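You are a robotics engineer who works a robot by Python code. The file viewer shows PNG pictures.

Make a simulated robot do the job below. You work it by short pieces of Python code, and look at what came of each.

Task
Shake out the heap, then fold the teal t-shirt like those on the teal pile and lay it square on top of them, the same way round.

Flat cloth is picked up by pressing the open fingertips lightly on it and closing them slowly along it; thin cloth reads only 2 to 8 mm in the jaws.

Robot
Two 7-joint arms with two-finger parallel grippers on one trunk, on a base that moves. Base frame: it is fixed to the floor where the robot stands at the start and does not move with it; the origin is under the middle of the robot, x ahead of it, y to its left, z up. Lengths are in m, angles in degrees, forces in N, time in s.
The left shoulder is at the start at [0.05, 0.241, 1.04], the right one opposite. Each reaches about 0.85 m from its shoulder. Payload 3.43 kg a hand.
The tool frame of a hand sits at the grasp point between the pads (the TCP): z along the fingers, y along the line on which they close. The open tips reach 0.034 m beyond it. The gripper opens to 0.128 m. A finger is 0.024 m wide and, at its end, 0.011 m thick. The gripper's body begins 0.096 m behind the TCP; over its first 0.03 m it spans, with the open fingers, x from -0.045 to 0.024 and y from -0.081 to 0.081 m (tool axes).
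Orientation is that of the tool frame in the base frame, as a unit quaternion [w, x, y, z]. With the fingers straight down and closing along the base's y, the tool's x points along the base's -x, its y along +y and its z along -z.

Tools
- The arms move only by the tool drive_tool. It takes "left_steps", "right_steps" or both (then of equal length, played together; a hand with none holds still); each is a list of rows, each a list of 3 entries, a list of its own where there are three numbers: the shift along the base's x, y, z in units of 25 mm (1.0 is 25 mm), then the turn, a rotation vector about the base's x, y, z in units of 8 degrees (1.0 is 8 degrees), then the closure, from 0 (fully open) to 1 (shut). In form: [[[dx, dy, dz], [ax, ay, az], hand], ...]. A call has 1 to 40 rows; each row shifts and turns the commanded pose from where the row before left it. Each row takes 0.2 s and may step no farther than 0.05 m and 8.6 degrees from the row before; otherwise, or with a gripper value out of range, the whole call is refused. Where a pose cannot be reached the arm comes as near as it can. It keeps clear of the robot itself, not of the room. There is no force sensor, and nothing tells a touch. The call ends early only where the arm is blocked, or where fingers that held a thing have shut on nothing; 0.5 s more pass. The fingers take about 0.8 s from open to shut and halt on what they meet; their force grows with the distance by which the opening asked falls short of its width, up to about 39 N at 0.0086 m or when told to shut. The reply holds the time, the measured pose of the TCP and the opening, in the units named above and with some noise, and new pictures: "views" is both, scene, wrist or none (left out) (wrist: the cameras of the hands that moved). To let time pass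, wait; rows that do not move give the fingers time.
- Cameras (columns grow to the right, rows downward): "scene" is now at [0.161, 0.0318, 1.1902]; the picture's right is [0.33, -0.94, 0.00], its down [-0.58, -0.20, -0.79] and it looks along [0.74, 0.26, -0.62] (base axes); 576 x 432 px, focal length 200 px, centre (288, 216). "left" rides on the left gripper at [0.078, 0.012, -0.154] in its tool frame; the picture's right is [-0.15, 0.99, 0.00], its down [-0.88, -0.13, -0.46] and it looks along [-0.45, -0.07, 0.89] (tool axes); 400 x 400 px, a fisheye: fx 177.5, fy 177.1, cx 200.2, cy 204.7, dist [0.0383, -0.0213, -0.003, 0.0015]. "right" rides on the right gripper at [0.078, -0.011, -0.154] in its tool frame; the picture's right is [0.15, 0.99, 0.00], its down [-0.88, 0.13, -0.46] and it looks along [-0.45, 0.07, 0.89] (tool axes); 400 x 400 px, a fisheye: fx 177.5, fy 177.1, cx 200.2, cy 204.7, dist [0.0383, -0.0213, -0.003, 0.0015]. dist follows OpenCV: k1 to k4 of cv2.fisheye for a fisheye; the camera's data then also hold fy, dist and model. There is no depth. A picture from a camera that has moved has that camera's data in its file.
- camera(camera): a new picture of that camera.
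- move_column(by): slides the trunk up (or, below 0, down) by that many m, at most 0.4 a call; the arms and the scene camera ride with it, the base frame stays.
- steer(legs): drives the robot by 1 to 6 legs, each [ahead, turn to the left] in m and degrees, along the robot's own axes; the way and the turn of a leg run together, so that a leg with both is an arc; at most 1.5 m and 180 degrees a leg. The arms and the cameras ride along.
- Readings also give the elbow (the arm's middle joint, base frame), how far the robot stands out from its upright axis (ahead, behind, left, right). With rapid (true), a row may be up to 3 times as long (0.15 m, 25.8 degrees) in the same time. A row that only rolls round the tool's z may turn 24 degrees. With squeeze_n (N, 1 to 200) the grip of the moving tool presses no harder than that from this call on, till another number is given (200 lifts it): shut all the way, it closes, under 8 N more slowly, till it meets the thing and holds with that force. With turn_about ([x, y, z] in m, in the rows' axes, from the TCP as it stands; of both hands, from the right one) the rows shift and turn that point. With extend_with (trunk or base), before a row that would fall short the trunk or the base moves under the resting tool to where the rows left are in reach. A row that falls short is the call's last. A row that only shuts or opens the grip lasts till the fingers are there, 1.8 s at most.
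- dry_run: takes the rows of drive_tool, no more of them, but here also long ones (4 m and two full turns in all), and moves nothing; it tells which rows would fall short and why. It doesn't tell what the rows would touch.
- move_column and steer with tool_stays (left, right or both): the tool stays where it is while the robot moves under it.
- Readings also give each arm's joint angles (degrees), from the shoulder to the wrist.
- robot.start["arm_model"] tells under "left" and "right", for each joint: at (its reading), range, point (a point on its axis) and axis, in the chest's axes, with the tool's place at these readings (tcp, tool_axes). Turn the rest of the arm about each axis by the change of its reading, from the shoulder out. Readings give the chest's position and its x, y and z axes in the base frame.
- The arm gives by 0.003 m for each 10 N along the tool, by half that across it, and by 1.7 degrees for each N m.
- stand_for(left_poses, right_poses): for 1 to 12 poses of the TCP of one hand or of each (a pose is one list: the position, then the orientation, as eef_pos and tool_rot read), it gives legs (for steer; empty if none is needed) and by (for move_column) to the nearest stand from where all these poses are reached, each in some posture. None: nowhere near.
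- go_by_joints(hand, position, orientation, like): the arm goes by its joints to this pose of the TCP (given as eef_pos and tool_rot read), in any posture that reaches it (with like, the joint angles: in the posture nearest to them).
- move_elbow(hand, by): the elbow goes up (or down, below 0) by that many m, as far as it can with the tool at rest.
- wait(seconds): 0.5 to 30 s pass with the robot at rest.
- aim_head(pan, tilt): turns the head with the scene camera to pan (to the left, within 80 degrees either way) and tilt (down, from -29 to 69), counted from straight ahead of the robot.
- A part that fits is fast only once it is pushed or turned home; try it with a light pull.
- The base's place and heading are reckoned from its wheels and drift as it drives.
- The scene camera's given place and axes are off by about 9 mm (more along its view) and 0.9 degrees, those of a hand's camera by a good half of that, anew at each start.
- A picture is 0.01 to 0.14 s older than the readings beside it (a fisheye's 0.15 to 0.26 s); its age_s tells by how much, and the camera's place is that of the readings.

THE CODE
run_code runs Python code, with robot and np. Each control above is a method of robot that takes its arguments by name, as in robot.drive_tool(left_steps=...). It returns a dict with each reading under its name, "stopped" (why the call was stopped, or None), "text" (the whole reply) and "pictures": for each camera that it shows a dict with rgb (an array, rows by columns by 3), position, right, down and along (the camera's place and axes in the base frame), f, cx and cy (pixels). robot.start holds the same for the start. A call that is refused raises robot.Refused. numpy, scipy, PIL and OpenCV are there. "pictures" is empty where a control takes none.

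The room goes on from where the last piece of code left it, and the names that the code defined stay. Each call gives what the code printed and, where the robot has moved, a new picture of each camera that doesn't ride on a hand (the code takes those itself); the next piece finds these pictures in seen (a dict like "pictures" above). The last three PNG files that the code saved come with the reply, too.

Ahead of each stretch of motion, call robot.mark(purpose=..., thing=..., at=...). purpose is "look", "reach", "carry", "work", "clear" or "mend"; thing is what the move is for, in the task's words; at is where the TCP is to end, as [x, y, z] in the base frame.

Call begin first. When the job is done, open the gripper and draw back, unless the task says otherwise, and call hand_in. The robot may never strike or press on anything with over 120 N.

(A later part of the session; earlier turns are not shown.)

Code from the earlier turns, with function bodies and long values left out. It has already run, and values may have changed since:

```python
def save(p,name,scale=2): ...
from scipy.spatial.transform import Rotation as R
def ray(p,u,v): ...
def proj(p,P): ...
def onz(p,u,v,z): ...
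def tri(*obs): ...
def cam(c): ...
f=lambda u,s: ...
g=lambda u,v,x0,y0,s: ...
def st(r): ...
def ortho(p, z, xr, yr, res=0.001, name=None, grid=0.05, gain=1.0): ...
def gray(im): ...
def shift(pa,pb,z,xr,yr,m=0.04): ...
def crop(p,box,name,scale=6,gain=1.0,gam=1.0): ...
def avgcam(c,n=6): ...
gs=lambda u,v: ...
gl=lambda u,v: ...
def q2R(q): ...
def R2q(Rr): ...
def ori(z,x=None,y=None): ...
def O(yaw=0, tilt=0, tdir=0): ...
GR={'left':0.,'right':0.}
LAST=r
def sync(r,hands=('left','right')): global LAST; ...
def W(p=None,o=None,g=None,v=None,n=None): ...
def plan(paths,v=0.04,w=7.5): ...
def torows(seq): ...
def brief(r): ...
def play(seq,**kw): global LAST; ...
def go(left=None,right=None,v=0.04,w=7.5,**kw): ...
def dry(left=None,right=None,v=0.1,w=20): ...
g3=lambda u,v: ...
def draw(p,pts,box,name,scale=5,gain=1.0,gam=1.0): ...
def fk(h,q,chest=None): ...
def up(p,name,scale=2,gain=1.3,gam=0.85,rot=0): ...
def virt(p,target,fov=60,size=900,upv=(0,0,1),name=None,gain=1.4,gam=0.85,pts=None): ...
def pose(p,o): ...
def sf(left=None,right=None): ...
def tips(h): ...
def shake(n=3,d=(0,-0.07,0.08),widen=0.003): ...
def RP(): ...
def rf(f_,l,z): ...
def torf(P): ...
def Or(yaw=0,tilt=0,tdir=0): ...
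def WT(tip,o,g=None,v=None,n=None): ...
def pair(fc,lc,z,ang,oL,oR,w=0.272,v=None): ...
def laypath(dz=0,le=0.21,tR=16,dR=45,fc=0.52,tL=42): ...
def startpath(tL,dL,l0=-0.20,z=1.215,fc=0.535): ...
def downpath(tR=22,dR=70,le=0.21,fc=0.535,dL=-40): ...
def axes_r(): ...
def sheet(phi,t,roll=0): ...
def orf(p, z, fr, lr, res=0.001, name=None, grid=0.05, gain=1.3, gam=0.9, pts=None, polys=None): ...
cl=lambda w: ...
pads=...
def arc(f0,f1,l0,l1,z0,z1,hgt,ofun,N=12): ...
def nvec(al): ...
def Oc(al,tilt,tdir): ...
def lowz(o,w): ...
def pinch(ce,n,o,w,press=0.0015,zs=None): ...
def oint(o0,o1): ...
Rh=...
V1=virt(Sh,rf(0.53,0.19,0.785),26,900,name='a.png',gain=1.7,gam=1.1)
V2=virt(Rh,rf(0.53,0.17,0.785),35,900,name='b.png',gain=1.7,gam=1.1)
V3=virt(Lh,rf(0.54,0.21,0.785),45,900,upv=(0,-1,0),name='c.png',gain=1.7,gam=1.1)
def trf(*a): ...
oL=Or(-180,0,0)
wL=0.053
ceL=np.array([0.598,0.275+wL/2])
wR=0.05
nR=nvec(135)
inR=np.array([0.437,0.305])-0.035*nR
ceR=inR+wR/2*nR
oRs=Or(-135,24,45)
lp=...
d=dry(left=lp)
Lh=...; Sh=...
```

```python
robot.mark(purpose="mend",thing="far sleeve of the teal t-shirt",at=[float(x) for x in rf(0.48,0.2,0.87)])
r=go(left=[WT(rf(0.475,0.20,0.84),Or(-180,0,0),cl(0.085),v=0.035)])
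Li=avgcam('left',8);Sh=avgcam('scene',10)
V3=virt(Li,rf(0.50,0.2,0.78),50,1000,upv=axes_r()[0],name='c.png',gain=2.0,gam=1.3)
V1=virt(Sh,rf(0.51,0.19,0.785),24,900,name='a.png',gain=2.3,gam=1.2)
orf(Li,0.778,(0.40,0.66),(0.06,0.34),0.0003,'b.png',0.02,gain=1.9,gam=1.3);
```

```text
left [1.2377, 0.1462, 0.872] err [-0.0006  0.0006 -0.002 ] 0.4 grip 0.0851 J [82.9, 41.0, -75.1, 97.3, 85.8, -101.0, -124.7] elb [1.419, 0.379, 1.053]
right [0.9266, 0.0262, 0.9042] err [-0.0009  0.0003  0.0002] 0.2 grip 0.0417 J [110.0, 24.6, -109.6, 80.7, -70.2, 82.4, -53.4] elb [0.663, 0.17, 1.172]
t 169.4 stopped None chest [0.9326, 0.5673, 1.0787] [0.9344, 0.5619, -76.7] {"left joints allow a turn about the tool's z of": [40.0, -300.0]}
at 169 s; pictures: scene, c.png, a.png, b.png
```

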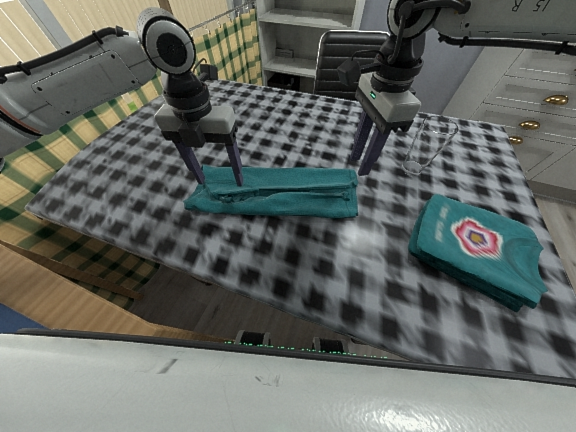

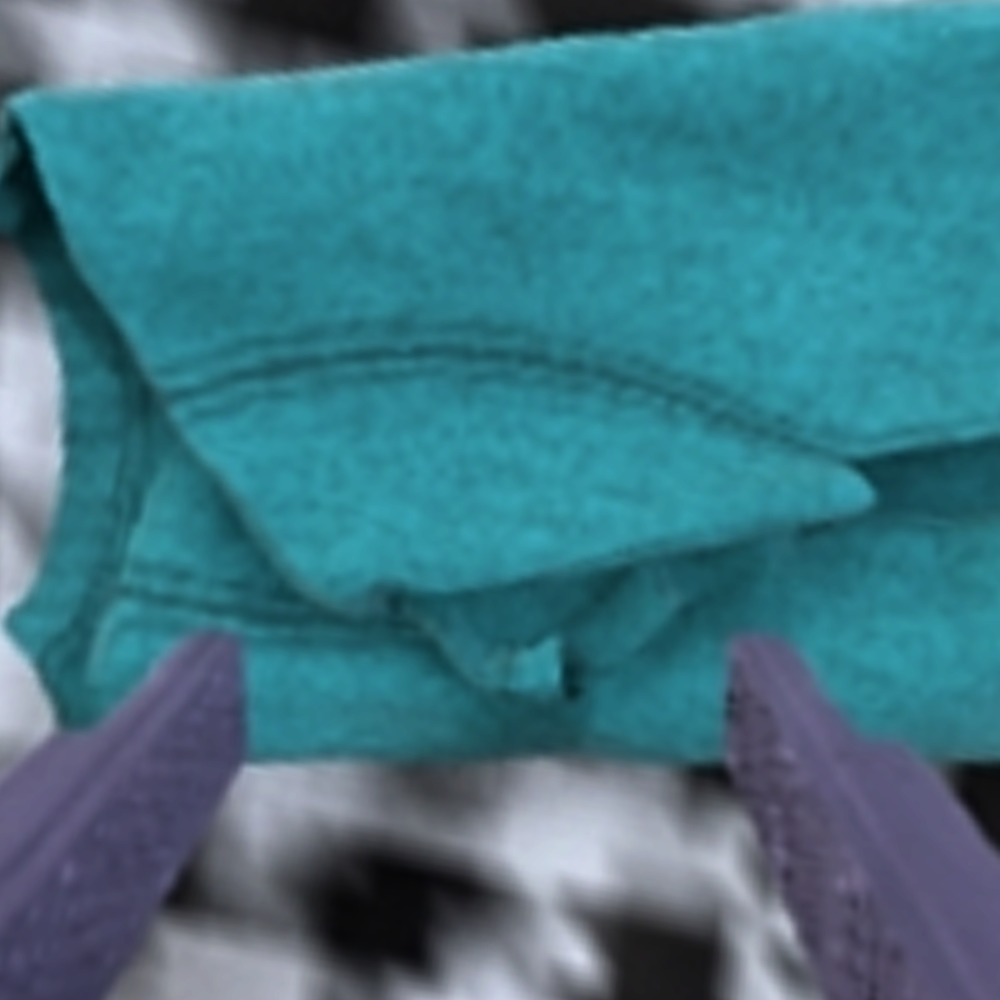

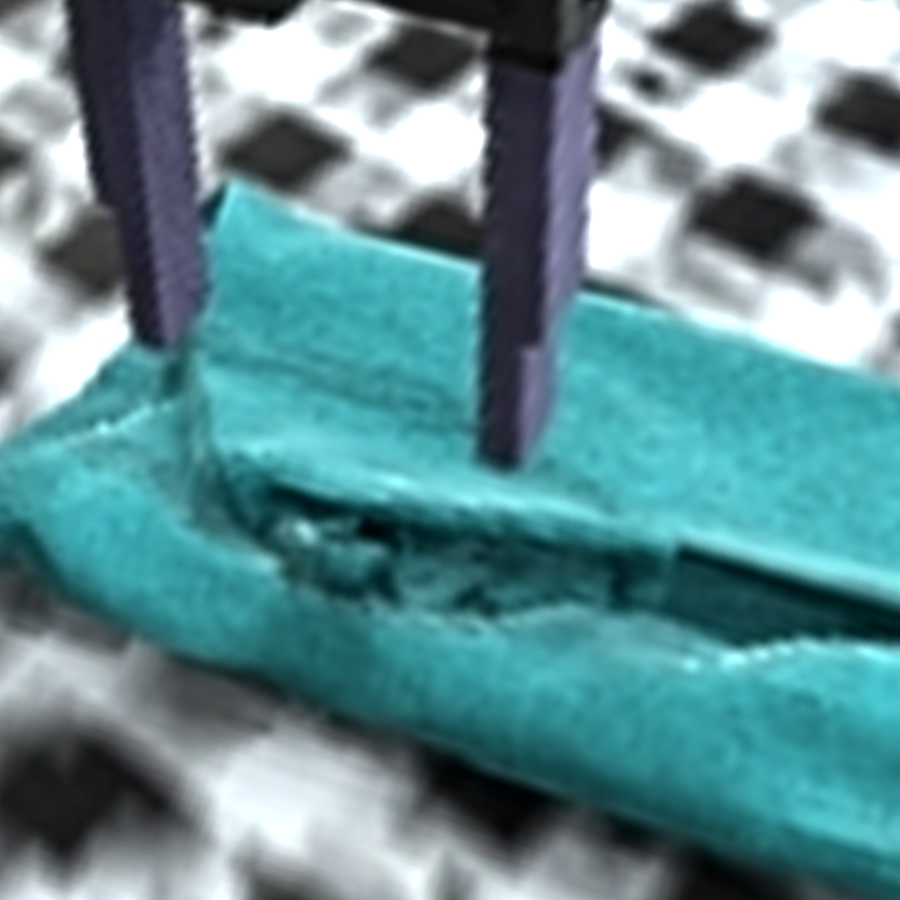

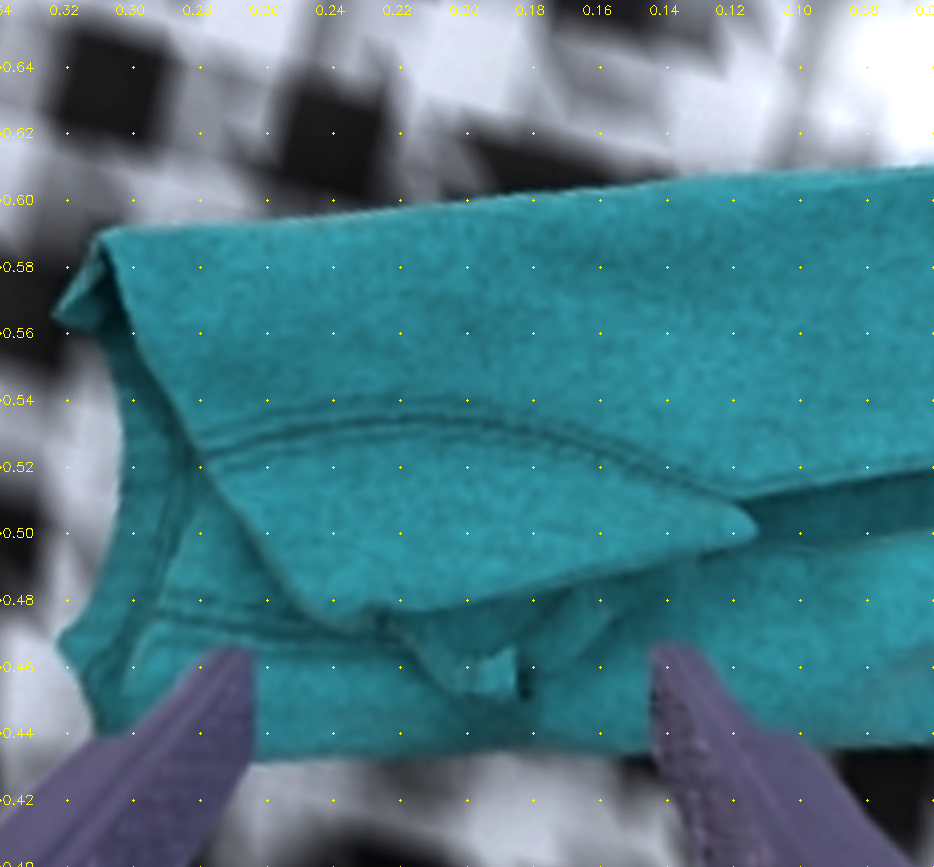

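```python
oL=Or(-180,0,0)
robot.mark(purpose="mend",thing="far side fold of the teal t-shirt",at=[float(x) for x in rf(0.555,0.22,0.808)])
r=go(left=[WT(rf(0.513,0.218,0.80),oL,cl(0.05),v=0.025),WT(rf(0.513,0.218,0.774),oL,v=0.012),WT(rf(0.553,0.218,0.774),oL,v=0.008)])
Li=avgcam('left',4);Sh=avgcam('scene',6)
virt(Sh,rf(0.53,0.19,0.785),30,900,name='a.png',gain=2.0,gam=1.2)
orf(Li,0.778,(0.42,0.68),(0.06,0.36),0.0003,'b.png',0.02,gain=1.7,gam=1.2);
```

```text
left [1.2738, 0.0739, 0.8064] err [ 0.      0.     -0.0016] 0.3 grip 0.0501 J [78.6, 33.0, -77.5, 73.9, 79.2, -93.5, -140.4] elb [1.388, 0.35, 1.029]
right [0.9266, 0.0262, 0.9043] err [-0.0009  0.0003  0.0003] 0.2 grip 0.0417 J [110.0, 24.6, -109.6, 80.7, -70.2, 82.4, -53.4] elb [0.663, 0.17, 1.172]
t 171.9 stopped None chest [0.9325, 0.5673, 1.0787] [0.9344, 0.5619, -76.7] {"left joints allow a turn about the tool's z of": [30.0, -320.0]}
at 172 s; pictures: scene, a.png, b.png
```

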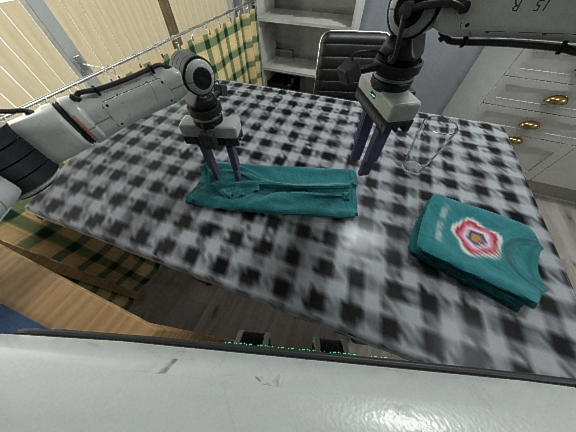

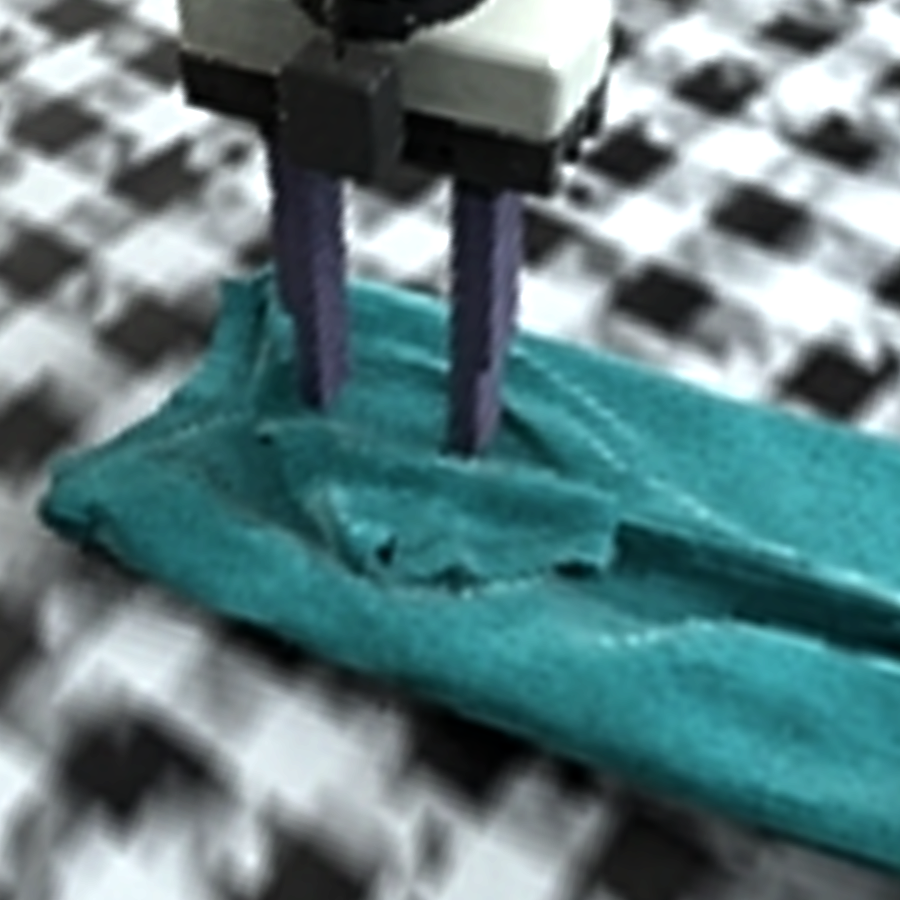

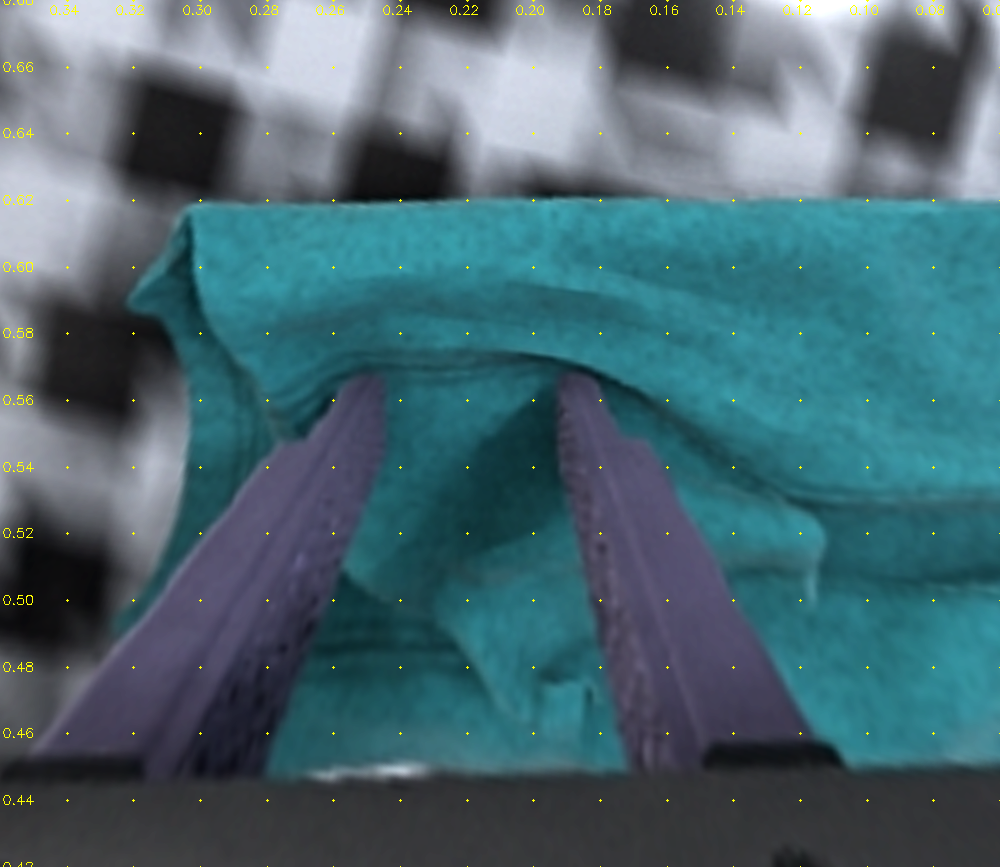

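```python
robot.mark(purpose="reach",thing="far shoulder corner of the teal t-shirt",at=[float(x) for x in rf(0.60,0.30,0.87)])
r=go(left=[WT(rf(0.554,0.218,0.80),oL,v=0.02),WT(rf(0.60,0.302,0.84),oL,cl(0.053),v=0.035)])
Li=avgcam('left',4);Sh=avgcam('scene',6)
orf(Sh,0.775,(0.36,0.70),(-0.22,0.38),0.0005,'a.png',0.02,gain=1.5,gam=1.0)
orf(Li,0.775,(0.40,0.68),(0.06,0.38),0.0003,'b.png',0.02,gain=1.7,gam=1.2,polys=pads('left'))
for al,t in [(135,24),(135,35),(150,30),(150,38),(160,35)]:
    n=nvec(al); ce=np.array([0.44,0.305])-0.010*n; o=Or(al-270,t,al-90)
    print(al,t,sf(right=[(WT(rf(*ce,0.768),o)['p'],o)]))
```

```text
left [1.3663, 0.0479, 0.8726] err [-0.      0.0004 -0.0014] 0.3 grip 0.0532 J [86.2, 32.3, -74.7, 54.6, 79.6, -99.1, -158.9] elb [1.387, 0.344, 1.066]
right [0.9265, 0.0262, 0.9043] err [-0.001   0.0003  0.0003] 0.2 grip 0.0417 J [110.0, 24.6, -109.6, 80.7, -70.2, 82.4, -53.4] elb [0.663, 0.17, 1.172]
t 173.6 stopped None chest [0.9325, 0.5673, 1.0787] [0.9344, 0.5619, -76.7] {"left joints allow a turn about the tool's z of": [10.0, -330.0]}
135 24 legs: [[0.0, 15.0]] | by: 0.0
135 35 legs: [[0.0, 15.0]] | by: 0.0
150 30 legs: [[0.0, 15.0]] | by: -0.1
150 38 legs: [[0.0, 15.0]] | by: 0.0
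160 35 legs: [[0.0, 15.0]] | by: 0.0
at 174 s; pictures: scene, a.png, b.png
```

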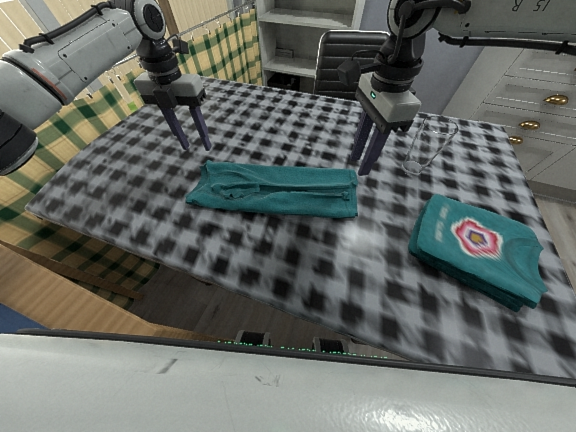

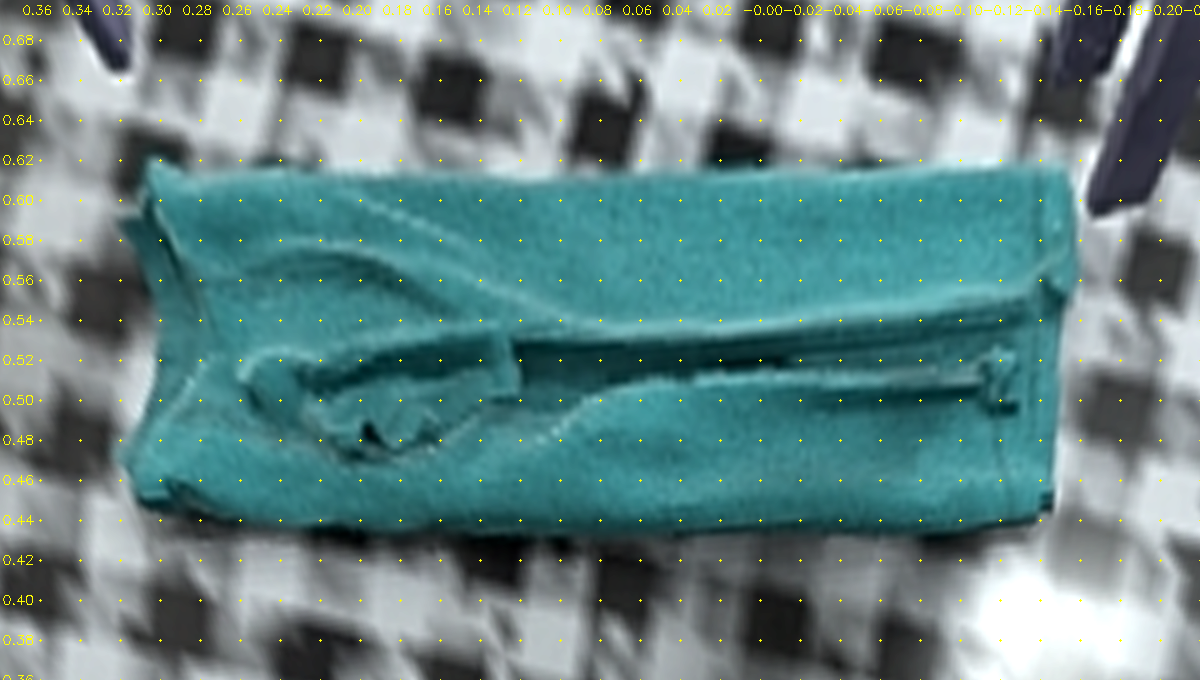

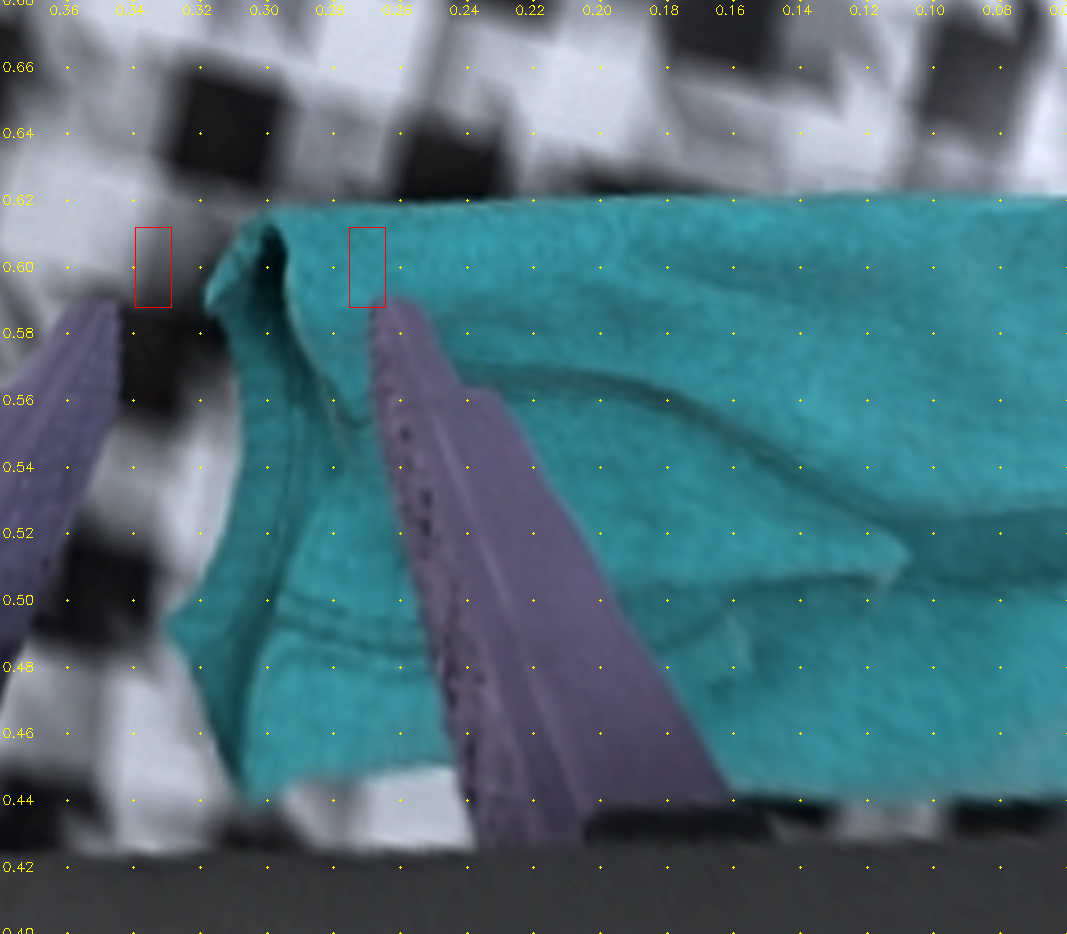

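```python
FR=RP()
def RP(): return FR
def foldpath(pL,pR,eL,eR,oLs,oLe,oRs,oRm,oRe,N=16,H=0.175):
    lp=[];rp=[]; fl=oint(oLs,oLe); f1=oint(oRs,oRm); f2=oint(oRm,oRe)
    for i in range(1,N+1):
        t=i/N; s=0.5*(t+(1-np.cos(np.pi*t))/2); hz=H*(1-abs(2*s-1)**1.45)
        a=np.array(pL)+(np.array(eL)-pL)*s; b=np.array(pR)+(np.array(eR)-pR)*s
        lp.append(WT(rf(a[0],a[1],a[2]+hz),fl(t))); rp.append(WT(rf(b[0],b[1],b[2]+hz),f1(2*t) if t<=.5 else f2(2*t-1)))
    return lp,rp
def virtual(path,deg):
    c=np.array([*LAST['chest position'][:2],0]); Q=R.from_euler('z',-deg,degrees=True)
    return [W(None if w['p'] is None else c+Q.apply(np.array(w['p'])-c),None if w['o'] is None else Q*w['o']) for w in path]
wR=0.05; nR=nvec(135); inR=np.array([0.446,0.307])-0.035*nR; ceR=inR+wR/2*nR
for deg,t in [(8,26),(10,22),(10,28),(12,22)]:
    oRs=Or(-135,t,45); oLs=Or(-180,0,0)
    lp,rp=foldpath([0.60,0.277,0.765],[*inR,0.768],[0.602,-0.122,0.79],[0.462,-0.126,0.79],oLs,Or(-180,24,-22),oRs,Or(-180,24,0),Or(-225,24,-35),N=8)
    lp=[WT(rf(0.60,0.30,0.84),oLs),WT(rf(0.60,0.30,0.80),oLs),WT(rf(0.60,0.30,0.763),oLs)]+lp
    rp=[WT(rf(0.44,0.10,0.86),Or(-110,12,45)),WT(rf(*ceR,0.81),oRs),WT(rf(*ceR,0.768),oRs)]+rp
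    print(deg,t); dry(left=virtual(lp,deg),right=virtual(rp,deg))
```

```text
8 26
left hand would fall short: row 14, 15 (row 14: the arm would meet the robot's body; short by 0.004 m and 0.0 degrees; no clear posture reaches the last pose from here; it does with the base 0.1 m ahead and 0.0 to the left; it does with the tool turned by [-30.0, -2.0, 5.0] degrees about the base axes; with extend_with the robot looks for a place from which the rows are in reach)
10 22
left hand would fall short: row 14, 15 (row 14: the arm would meet the robot's body; short by 0.05 m and 2.0 degrees; no clear posture reaches the last pose from here; it does with the base 0.1 m ahead and 0.0 to the left; it does with the tool turned by [-30.0, -1.0, 5.0] degrees about the base axes; with extend_with the robot looks for a place from which the rows are in reach)
10 28
left hand would fall short: row 14, 15 (row 14: the arm would meet the robot's body; short by 0.043 m and 1.0 degrees; no clear posture reaches the last pose from here; it does with the base 0.1 m ahead and 0.0 to the left; it does with the tool turned by [-30.0, -1.0, 5.0] degrees about the base axes; with extend_with the robot looks for a place from which the rows are in reach)
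12 22
left hand would fall short: row 3, 4, 5, 6, 7, 13, 14, 15 (row 3: joint 7 at its end (1 is at the shoulder); short by 0.008 m and 1.0 degrees; no clear posture reaches the last pose from here; it does with the tool turned by [-22.0, 20.0, -5.0] degrees about the base axes; with extend_with the robot looks for a place from which the rows are in reach)
right hand would fall short: row 6 (row 6: the arm would meet the other arm; short by 0.024 m and 3.0 degrees; another posture of the arm reaches the last pose; with extend_with the robot looks for a place from which the rows are in reach)
at 174 s; pictures: scene
```

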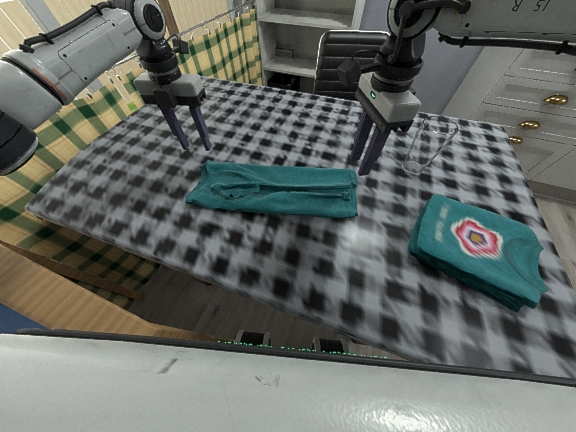

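```python
for deg,t,le in [(8,26,(28,-45)),(7,28,(27,-45)),(8,26,(32,-50))]:
    oRs=Or(-135,t,45); oLs=Or(-180,5,0)
    lp,rp=foldpath([0.60,0.277,0.765],[*inR,0.768],[0.602,-0.124,0.785],[0.462,-0.126,0.785],oLs,Or(-180,*le),oRs,Or(-180,24,0),Or(-225,24,-35),N=12)
    lp=[WT(rf(0.60,0.30,0.84),oLs),WT(rf(0.60,0.30,0.80),oLs),WT(rf(0.60,0.30,0.763),oLs)]+lp
    rp=[WT(rf(0.44,0.10,0.86),Or(-110,12,45)),WT(rf(*ceR,0.81),oRs),WT(rf(*ceR,0.768),oRs)]+rp
    print(deg,t,le); dry(left=virtual(lp,deg),right=virtual(rp,deg))
```

```text
8 26 (28, -45)
every row is in reach
7 28 (27, -45)
every row is in reach
8 26 (32, -50)
every row is in reach
at 174 s; pictures: scene
```

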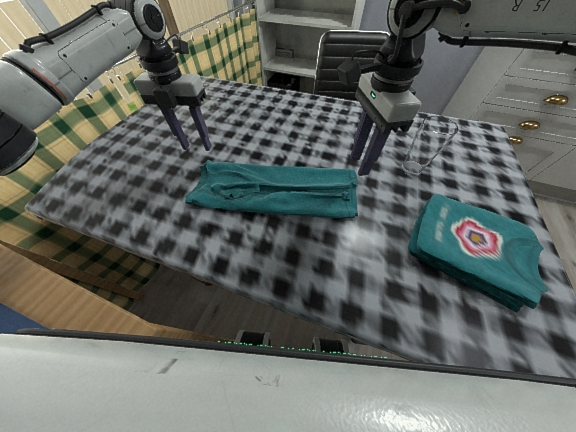

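```python
robot.mark(purpose="reach",thing="shoulder corners of the teal t-shirt",at=[float(x) for x in rf(*ceR,0.80)])
r=robot.steer(legs=[[0,8]],tool_stays='left'); brief(r); sync(r)
oRs=Or(-135,26,45); oLs=Or(-180,5,0); wL=0.053; ceL=np.array([0.60,0.273+wL/2]); nL=np.array([0,1.])
lp=[WT(rf(*ceL,0.83),oLs,cl(wL)),WT(rf(*ceL,0.81),oLs)]
rp=[WT(rf(0.45,0.17,0.86),Or(-115,17,45),cl(wR)),WT(rf(*ceR,0.81),oRs)]
d=dry(left=lp,right=rp)
if 'every row' in d['text']:
    r=go(left=lp,right=rp,v=0.04)
    Li=avgcam('left',4);Ri=avgcam('right',4)
    orf(Li,0.772,(0.48,0.68),(0.18,0.38),0.00025,'a.png',0.02,gain=1.6,gam=1.1,polys=pads('left'))
    orf(Ri,0.772,(0.39,0.59),(0.18,0.38),0.00025,'b.png',0.02,gain=1.6,gam=1.1,polys=pads('right'))
```

```text
left [1.3675, 0.048, 0.8722] err [ 0.0012  0.0005 -0.0018] 0.3 grip 0.0532 J [89.7, 13.9, -78.1, 34.2, 80.0, -96.6, -168.4] elb [1.339, 0.345, 1.078]
right [1.0034, 0.0304, 0.9046] err [0.0759 0.0045 0.0006] 8.3 grip 0.0417 J [110.1, 24.5, -109.1, 80.2, -70.2, 83.2, -53.7] elb [0.723, 0.136, 1.169]
t 175.8 stopped None chest [0.9326, 0.5673, 1.0758] [0.9332, 0.5689, -68.6] {}
every row is in reach
left [1.3634, 0.0497, 0.8436] err [ 0.0002 -0.0001 -0.0003] 0.4 grip 0.0532 J [85.2, 21.1, -77.5, 49.5, 77.8, -90.8, -160.7] elb [1.37, 0.368, 1.0551]
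right [1.3182, 0.1985, 0.8411] err [0.0004 0.0007 0.0005] 0.4 grip 0.0507 J [92.1, -17.4, -97.1, 64.7, -104.4, 66.4, 50.2] elb [0.936, 0.204, 1.084]
t 179.0 stopped None chest [0.9324, 0.5673, 1.0755] [0.9332, 0.5689, -68.6] {"left joints allow a turn about the tool's z of": [10.0, -180.0], "right joints allow a turn about the tool's z of": [120.0, -100.0]}
at 179 s; pictures: scene, a.png, b.png
```

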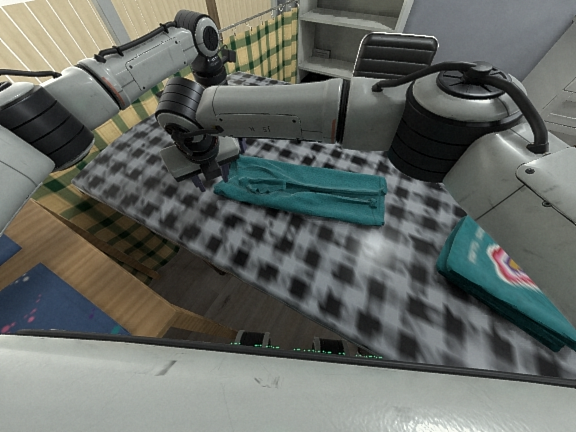

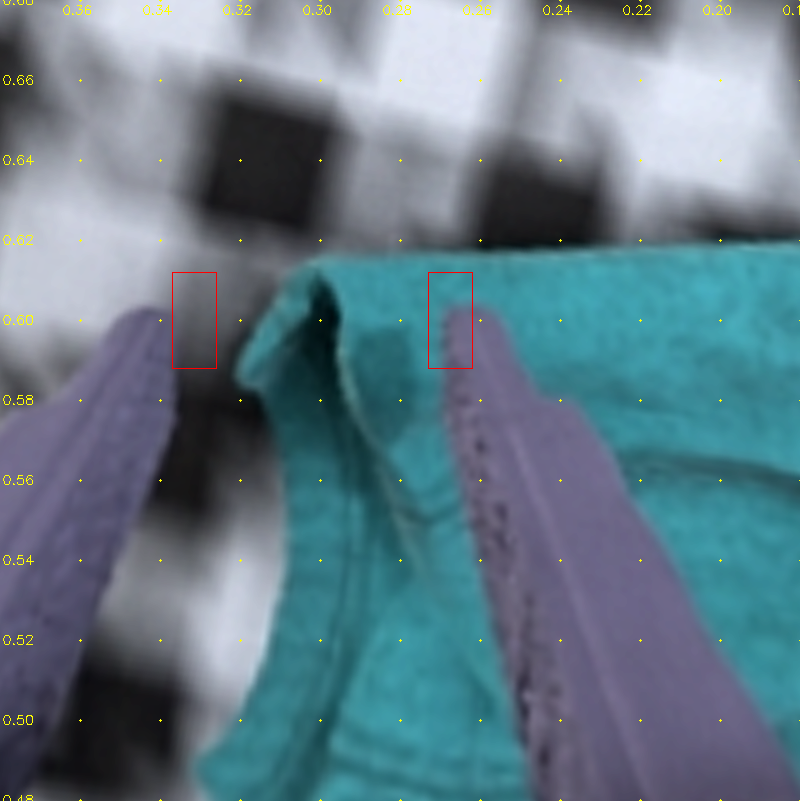

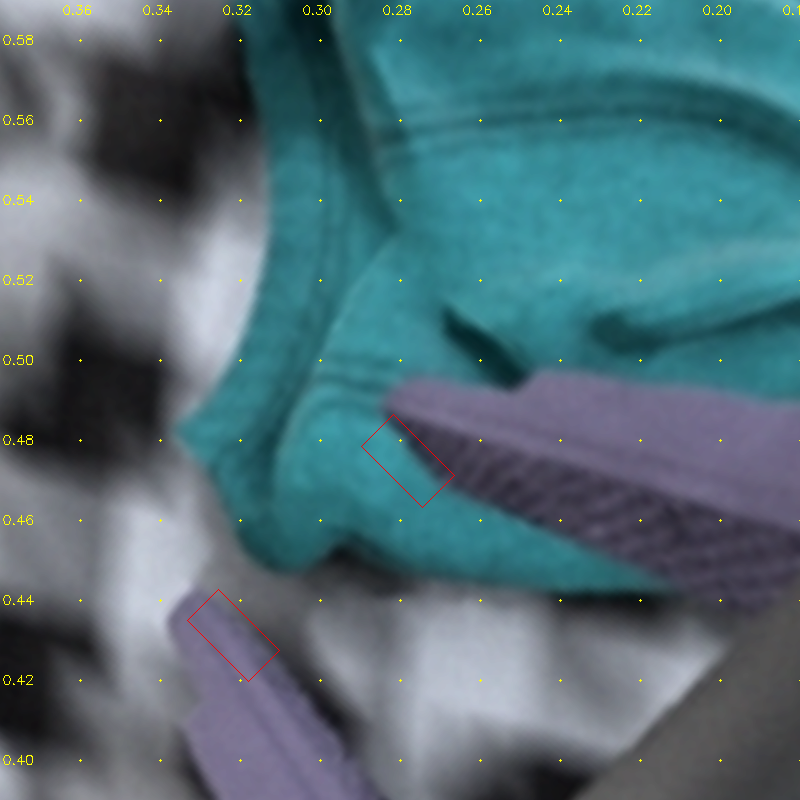

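```python
ceR2=ceR+np.array([0.005,0.007])
r=go(left=pinch(ceL,nL,oLs,wL,0.0015),right=pinch(ceR2,nR,oRs,wR,0.0015))
print(torf(tips('left')),torf(tips('right')))
Rh=avgcam('right',2);Lh=avgcam('left',2)
crop(Lh,(140,120,260,240),'a.png',7,1.3);crop(Rh,(140,120,260,240),'b.png',7,1.3)
```

```text
!! SHORT
left [1.3635, 0.0499, 0.8202] err [0.0232 0.0055 0.0238] 0.5 grip 0.0532 J [83.0, 21.0, -77.7, 49.3, 76.9, -88.7, -160.8] elb [1.369, 0.369, 1.043]
right [1.3213, 0.1966, 0.8285] err [0.0071 0.0208 0.0312] 0.2 grip 0.0507 J [90.8, -18.1, -98.1, 63.3, -105.1, 65.1, 49.7] elb [0.939, 0.206, 1.077]
t 179.9 stopped None chest [0.9326, 0.5673, 1.0755] [0.9332, 0.5689, -68.6] {'right hand out of reach, approached as far as the arm can': "row 2 (row 2: the arm would meet the robot's body; short by 0.009 m and 0.0 degrees)", "left joints allow a turn about the tool's z of": [10.0, -20.0], "right joints allow a turn about the tool's z of": [120.0, 0.0]}
time_s: 179.9
left_eef_pos: [1.3635, 0.0499, 0.8202]
left_tool_rot: [0.023, 0.784, -0.619, 0.033]
left_grip_width: 0.0532
left_joint angles: [83.0, 21.0, -77.7, 49.3, 76.9, -88.7, -160.8]
left_elbow: [1.369, 0.369, 1.043]
right_eef_pos: [1.3213, 0.1966, 0.8285]
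right_tool_rot: [0.061, 0.938, -0.266, 0.215]
right_grip_width: 0.0507
right_joint angles: [90.8, -18.1, -98.1, 63.3, -105.1, 65.1, 49.7]
right_elbow: [0.939, 0.206, 1.077]
right hand out of reach, approached as far as the arm can: row 2 (row 2: the arm would meet the robot's body; short by 0.009 m and 0.0 degrees)
left joints allow a turn about the tool's z of: [10.0, -20.0]
right joints allow a turn about the tool's z of: [120.0, 0.0]
trunk travel left (down, up): [-0.247, 0.154]
robot x, y, heading: [0.9332, 0.5689, -68.6]
stands out: [0.72, 0.28, 0.4, 0.3]
chest position: [0.9326, 0.5673, 1.0755]
chest axes: [[0.3655, -0.9308, 0.0], [0.9308, 0.3655, 0.0], [0.0, 0.0, 1.0]]
head pan, tilt: [5.0, 56.1]
[0.59971055 0.29997401 0.78631009] [0.45497482 0.30296226 0.79789447]
at 180 s; pictures: scene, a.png, b.png
```

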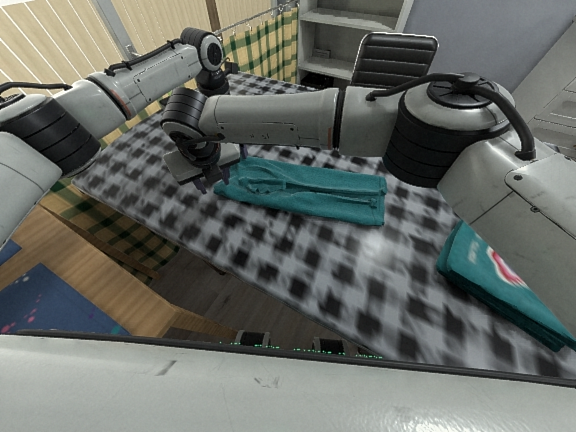

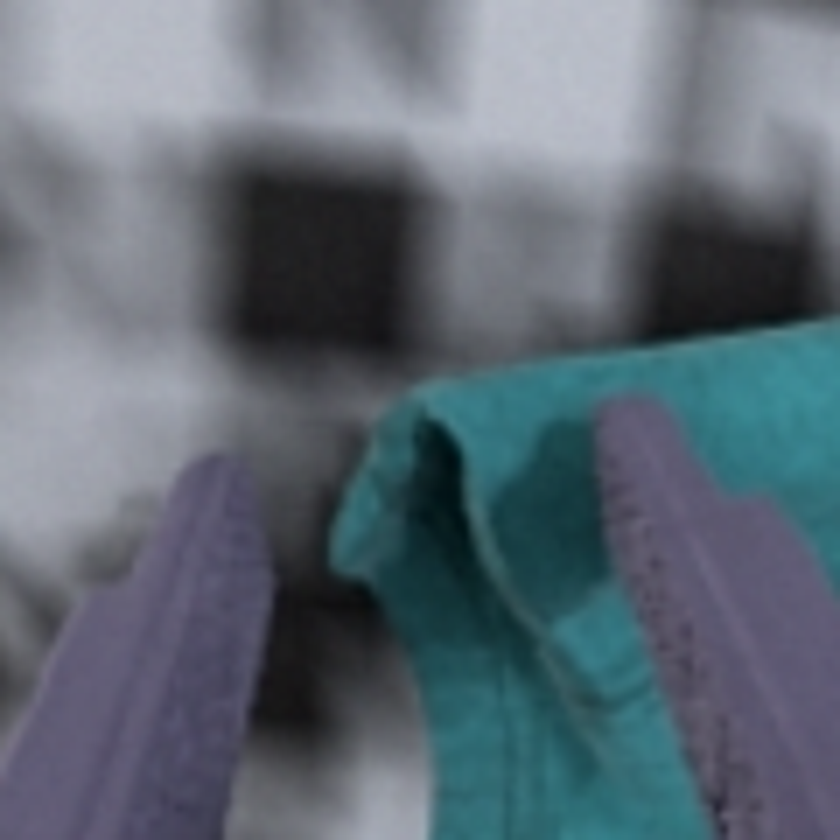

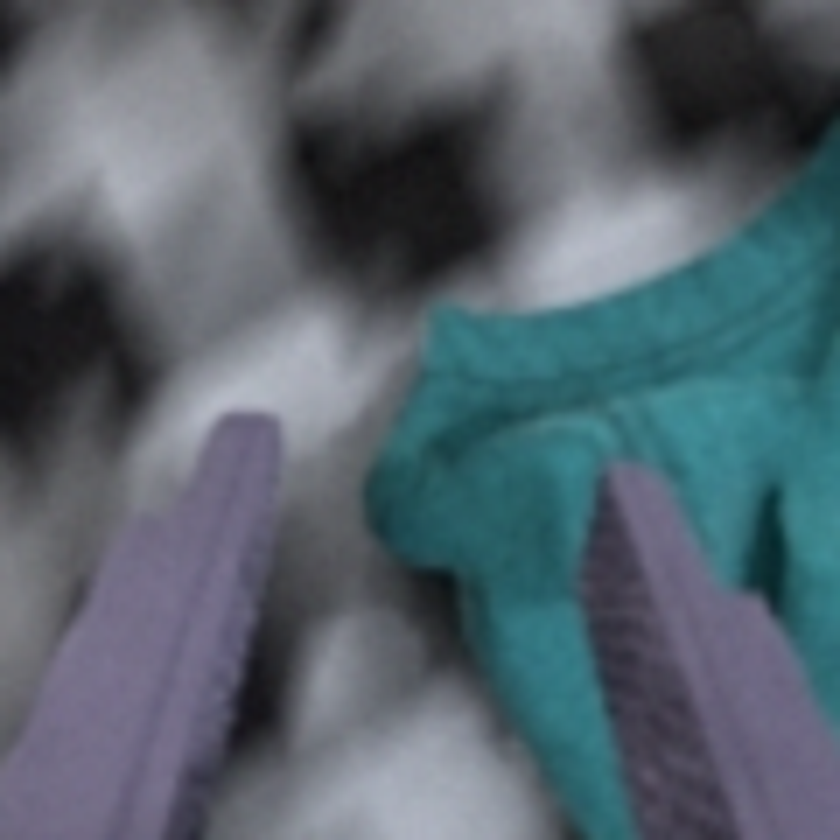

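```python
GR['left']=cl(wL);GR['right']=cl(wR)
for al,t in [(138,32),(142,33),(145,36)]:
    nR=nvec(al); oRs=Or(al-270,t,al-90)
    lp=pinch(ceL,nL,oLs,wL,0.0015); rp=pinch(ceR2,nR,oRs,wR,0.0015)
    d=dry(left=lp[:4],right=rp[:4],v=0.02)
    if 'every row' in d['text']:
        r=go(left=lp,right=rp); break
print(al,t,torf(tips('left')),torf(tips('right')))
Rh=avgcam('right',2);Lh=avgcam('left',2)
crop(Lh,(140,120,260,240),'a.png',7,1.3);crop(Rh,(140,120,260,240),'b.png',7,1.3)
```

```text
every row is in reach
left [1.3407, 0.0445, 0.8004] err [0.0004 0.0001 0.004 ] 0.7 grip 0.0064 J [80.5, 19.8, -77.5, 51.4, 75.2, -86.4, -157.6] elb [1.364, 0.366, 1.031]
right [1.3117, 0.1765, 0.7994] err [-0.0004  0.0004  0.0027] 0.7 grip 0.0034 J [87.9, -11.5, -102.5, 71.5, -114.5, 55.7, 53.9] elb [0.911, 0.183, 1.06]
t 188.0 stopped None chest [0.9322, 0.568, 1.0755] [0.9332, 0.5689, -68.6] {"left joints allow a turn about the tool's z of": [10.0, -320.0], "right joints allow a turn about the tool's z of": [130.0, -230.0]}
138 32 [0.6        0.276      0.76254587] [0.47442025 0.29220806 0.76785903]
at 188 s; pictures: scene, a.png, b.png
```

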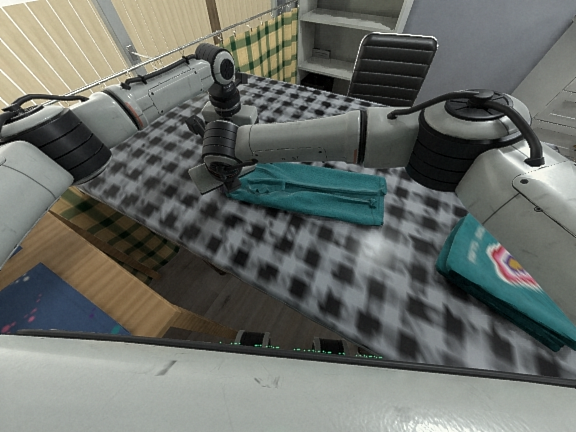

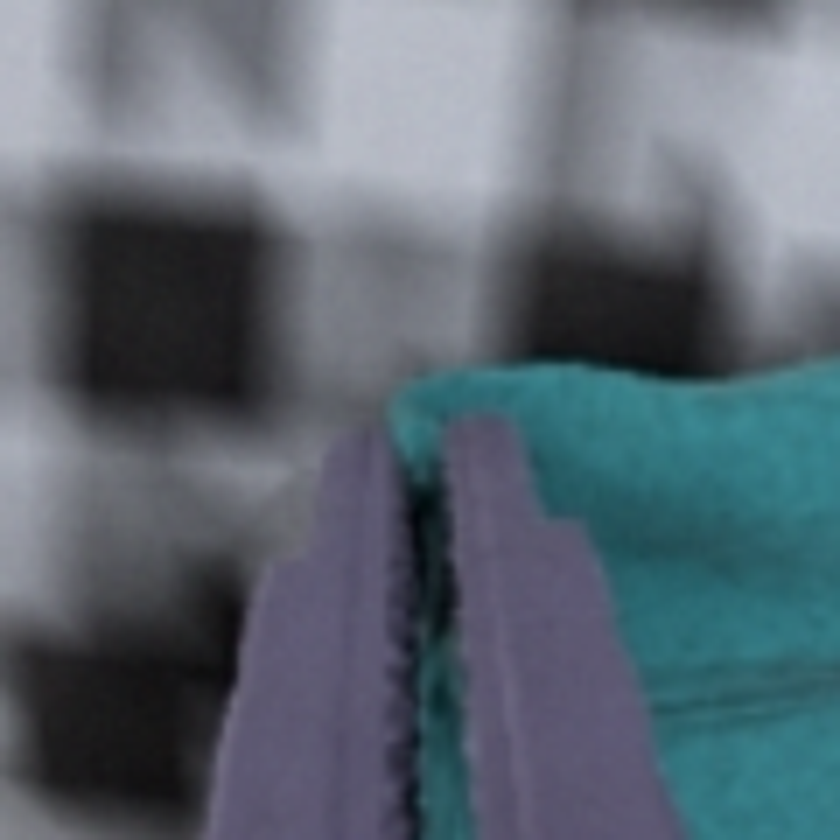

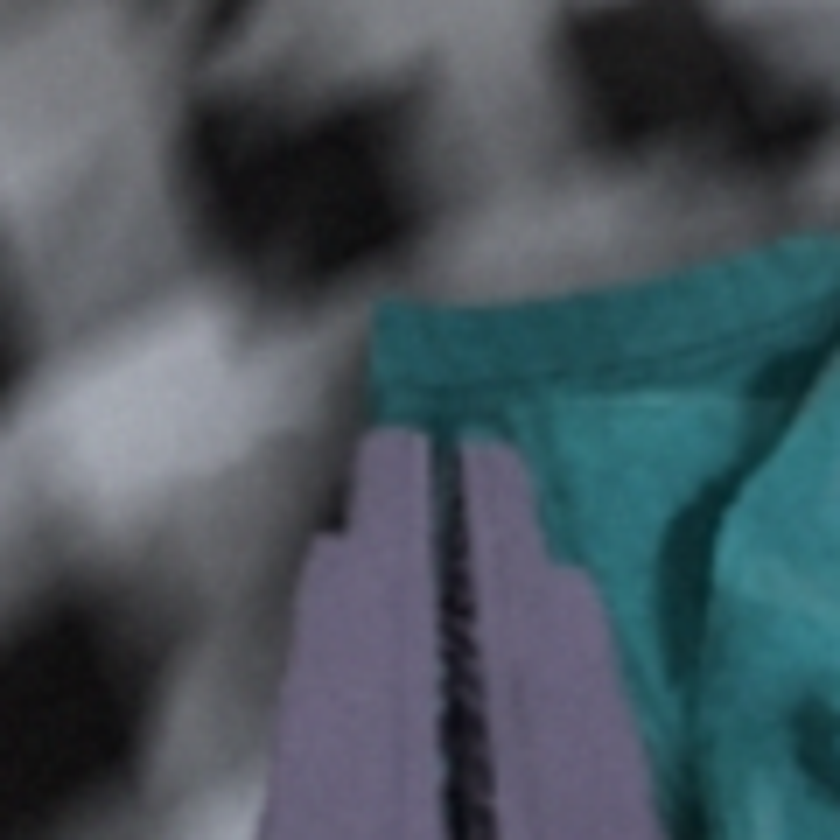

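```python
pl=torf(tips('left'));pr=torf(tips('right'))
lp,rp=foldpath(pl,pr,[0.600,-0.117,0.792],[0.468,-0.131,0.795],oLs,Or(-180,28,-45),oRs,Or(-180,27,0),Or(-228,27,-42),N=18)
d=dry(left=lp,right=rp)
if 'every row' in d['text']:
    robot.mark(purpose="work",thing="fold the teal t-shirt in half",at=[float(x) for x in lp[-1]['p']])
    r=go(left=lp,right=rp,v=0.05,w=8.5)
    Rh=avgcam('right',4);Lh=avgcam('left',4);Sh=avgcam('scene',6)
    virt(Sh,rf(0.53,-0.03,0.785),45,1000,name='a.png',gain=1.5,gam=1.0)
    orf(Lh,0.785,(0.38,0.68),(-0.2,0.14),0.0004,'b.png',0.02)
    orf(Rh,0.785,(0.38,0.68),(-0.2,0.14),0.0004,'c.png',0.02)
```

```text
every row is in reach
left [0.9661, -0.0355, 0.8224] err [-0.0009 -0.0002  0.0004] 0.6 grip 0.0042 J [78.3, -12.9, -78.2, 49.6, 67.8, -65.1, -126.7] elb [1.2, 0.304, 1.019]
right [0.9213, 0.0896, 0.8255] err [-0.0007 -0.0003  0.0002] 0.2 grip 0.0034 J [96.8, 32.5, -105.2, 117.2, -109.5, 96.3, 141.2] elb [0.685, 0.126, 1.102]
t 192.1 stopped None chest [0.9326, 0.5675, 1.0752] [0.9332, 0.5689, -68.6] {"left joints allow a turn about the tool's z of": [40.0, -190.0], "right joints allow a turn about the tool's z of": [30.0, -30.0]}
at 192 s; pictures: scene, a.png, b.png, c.png
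```

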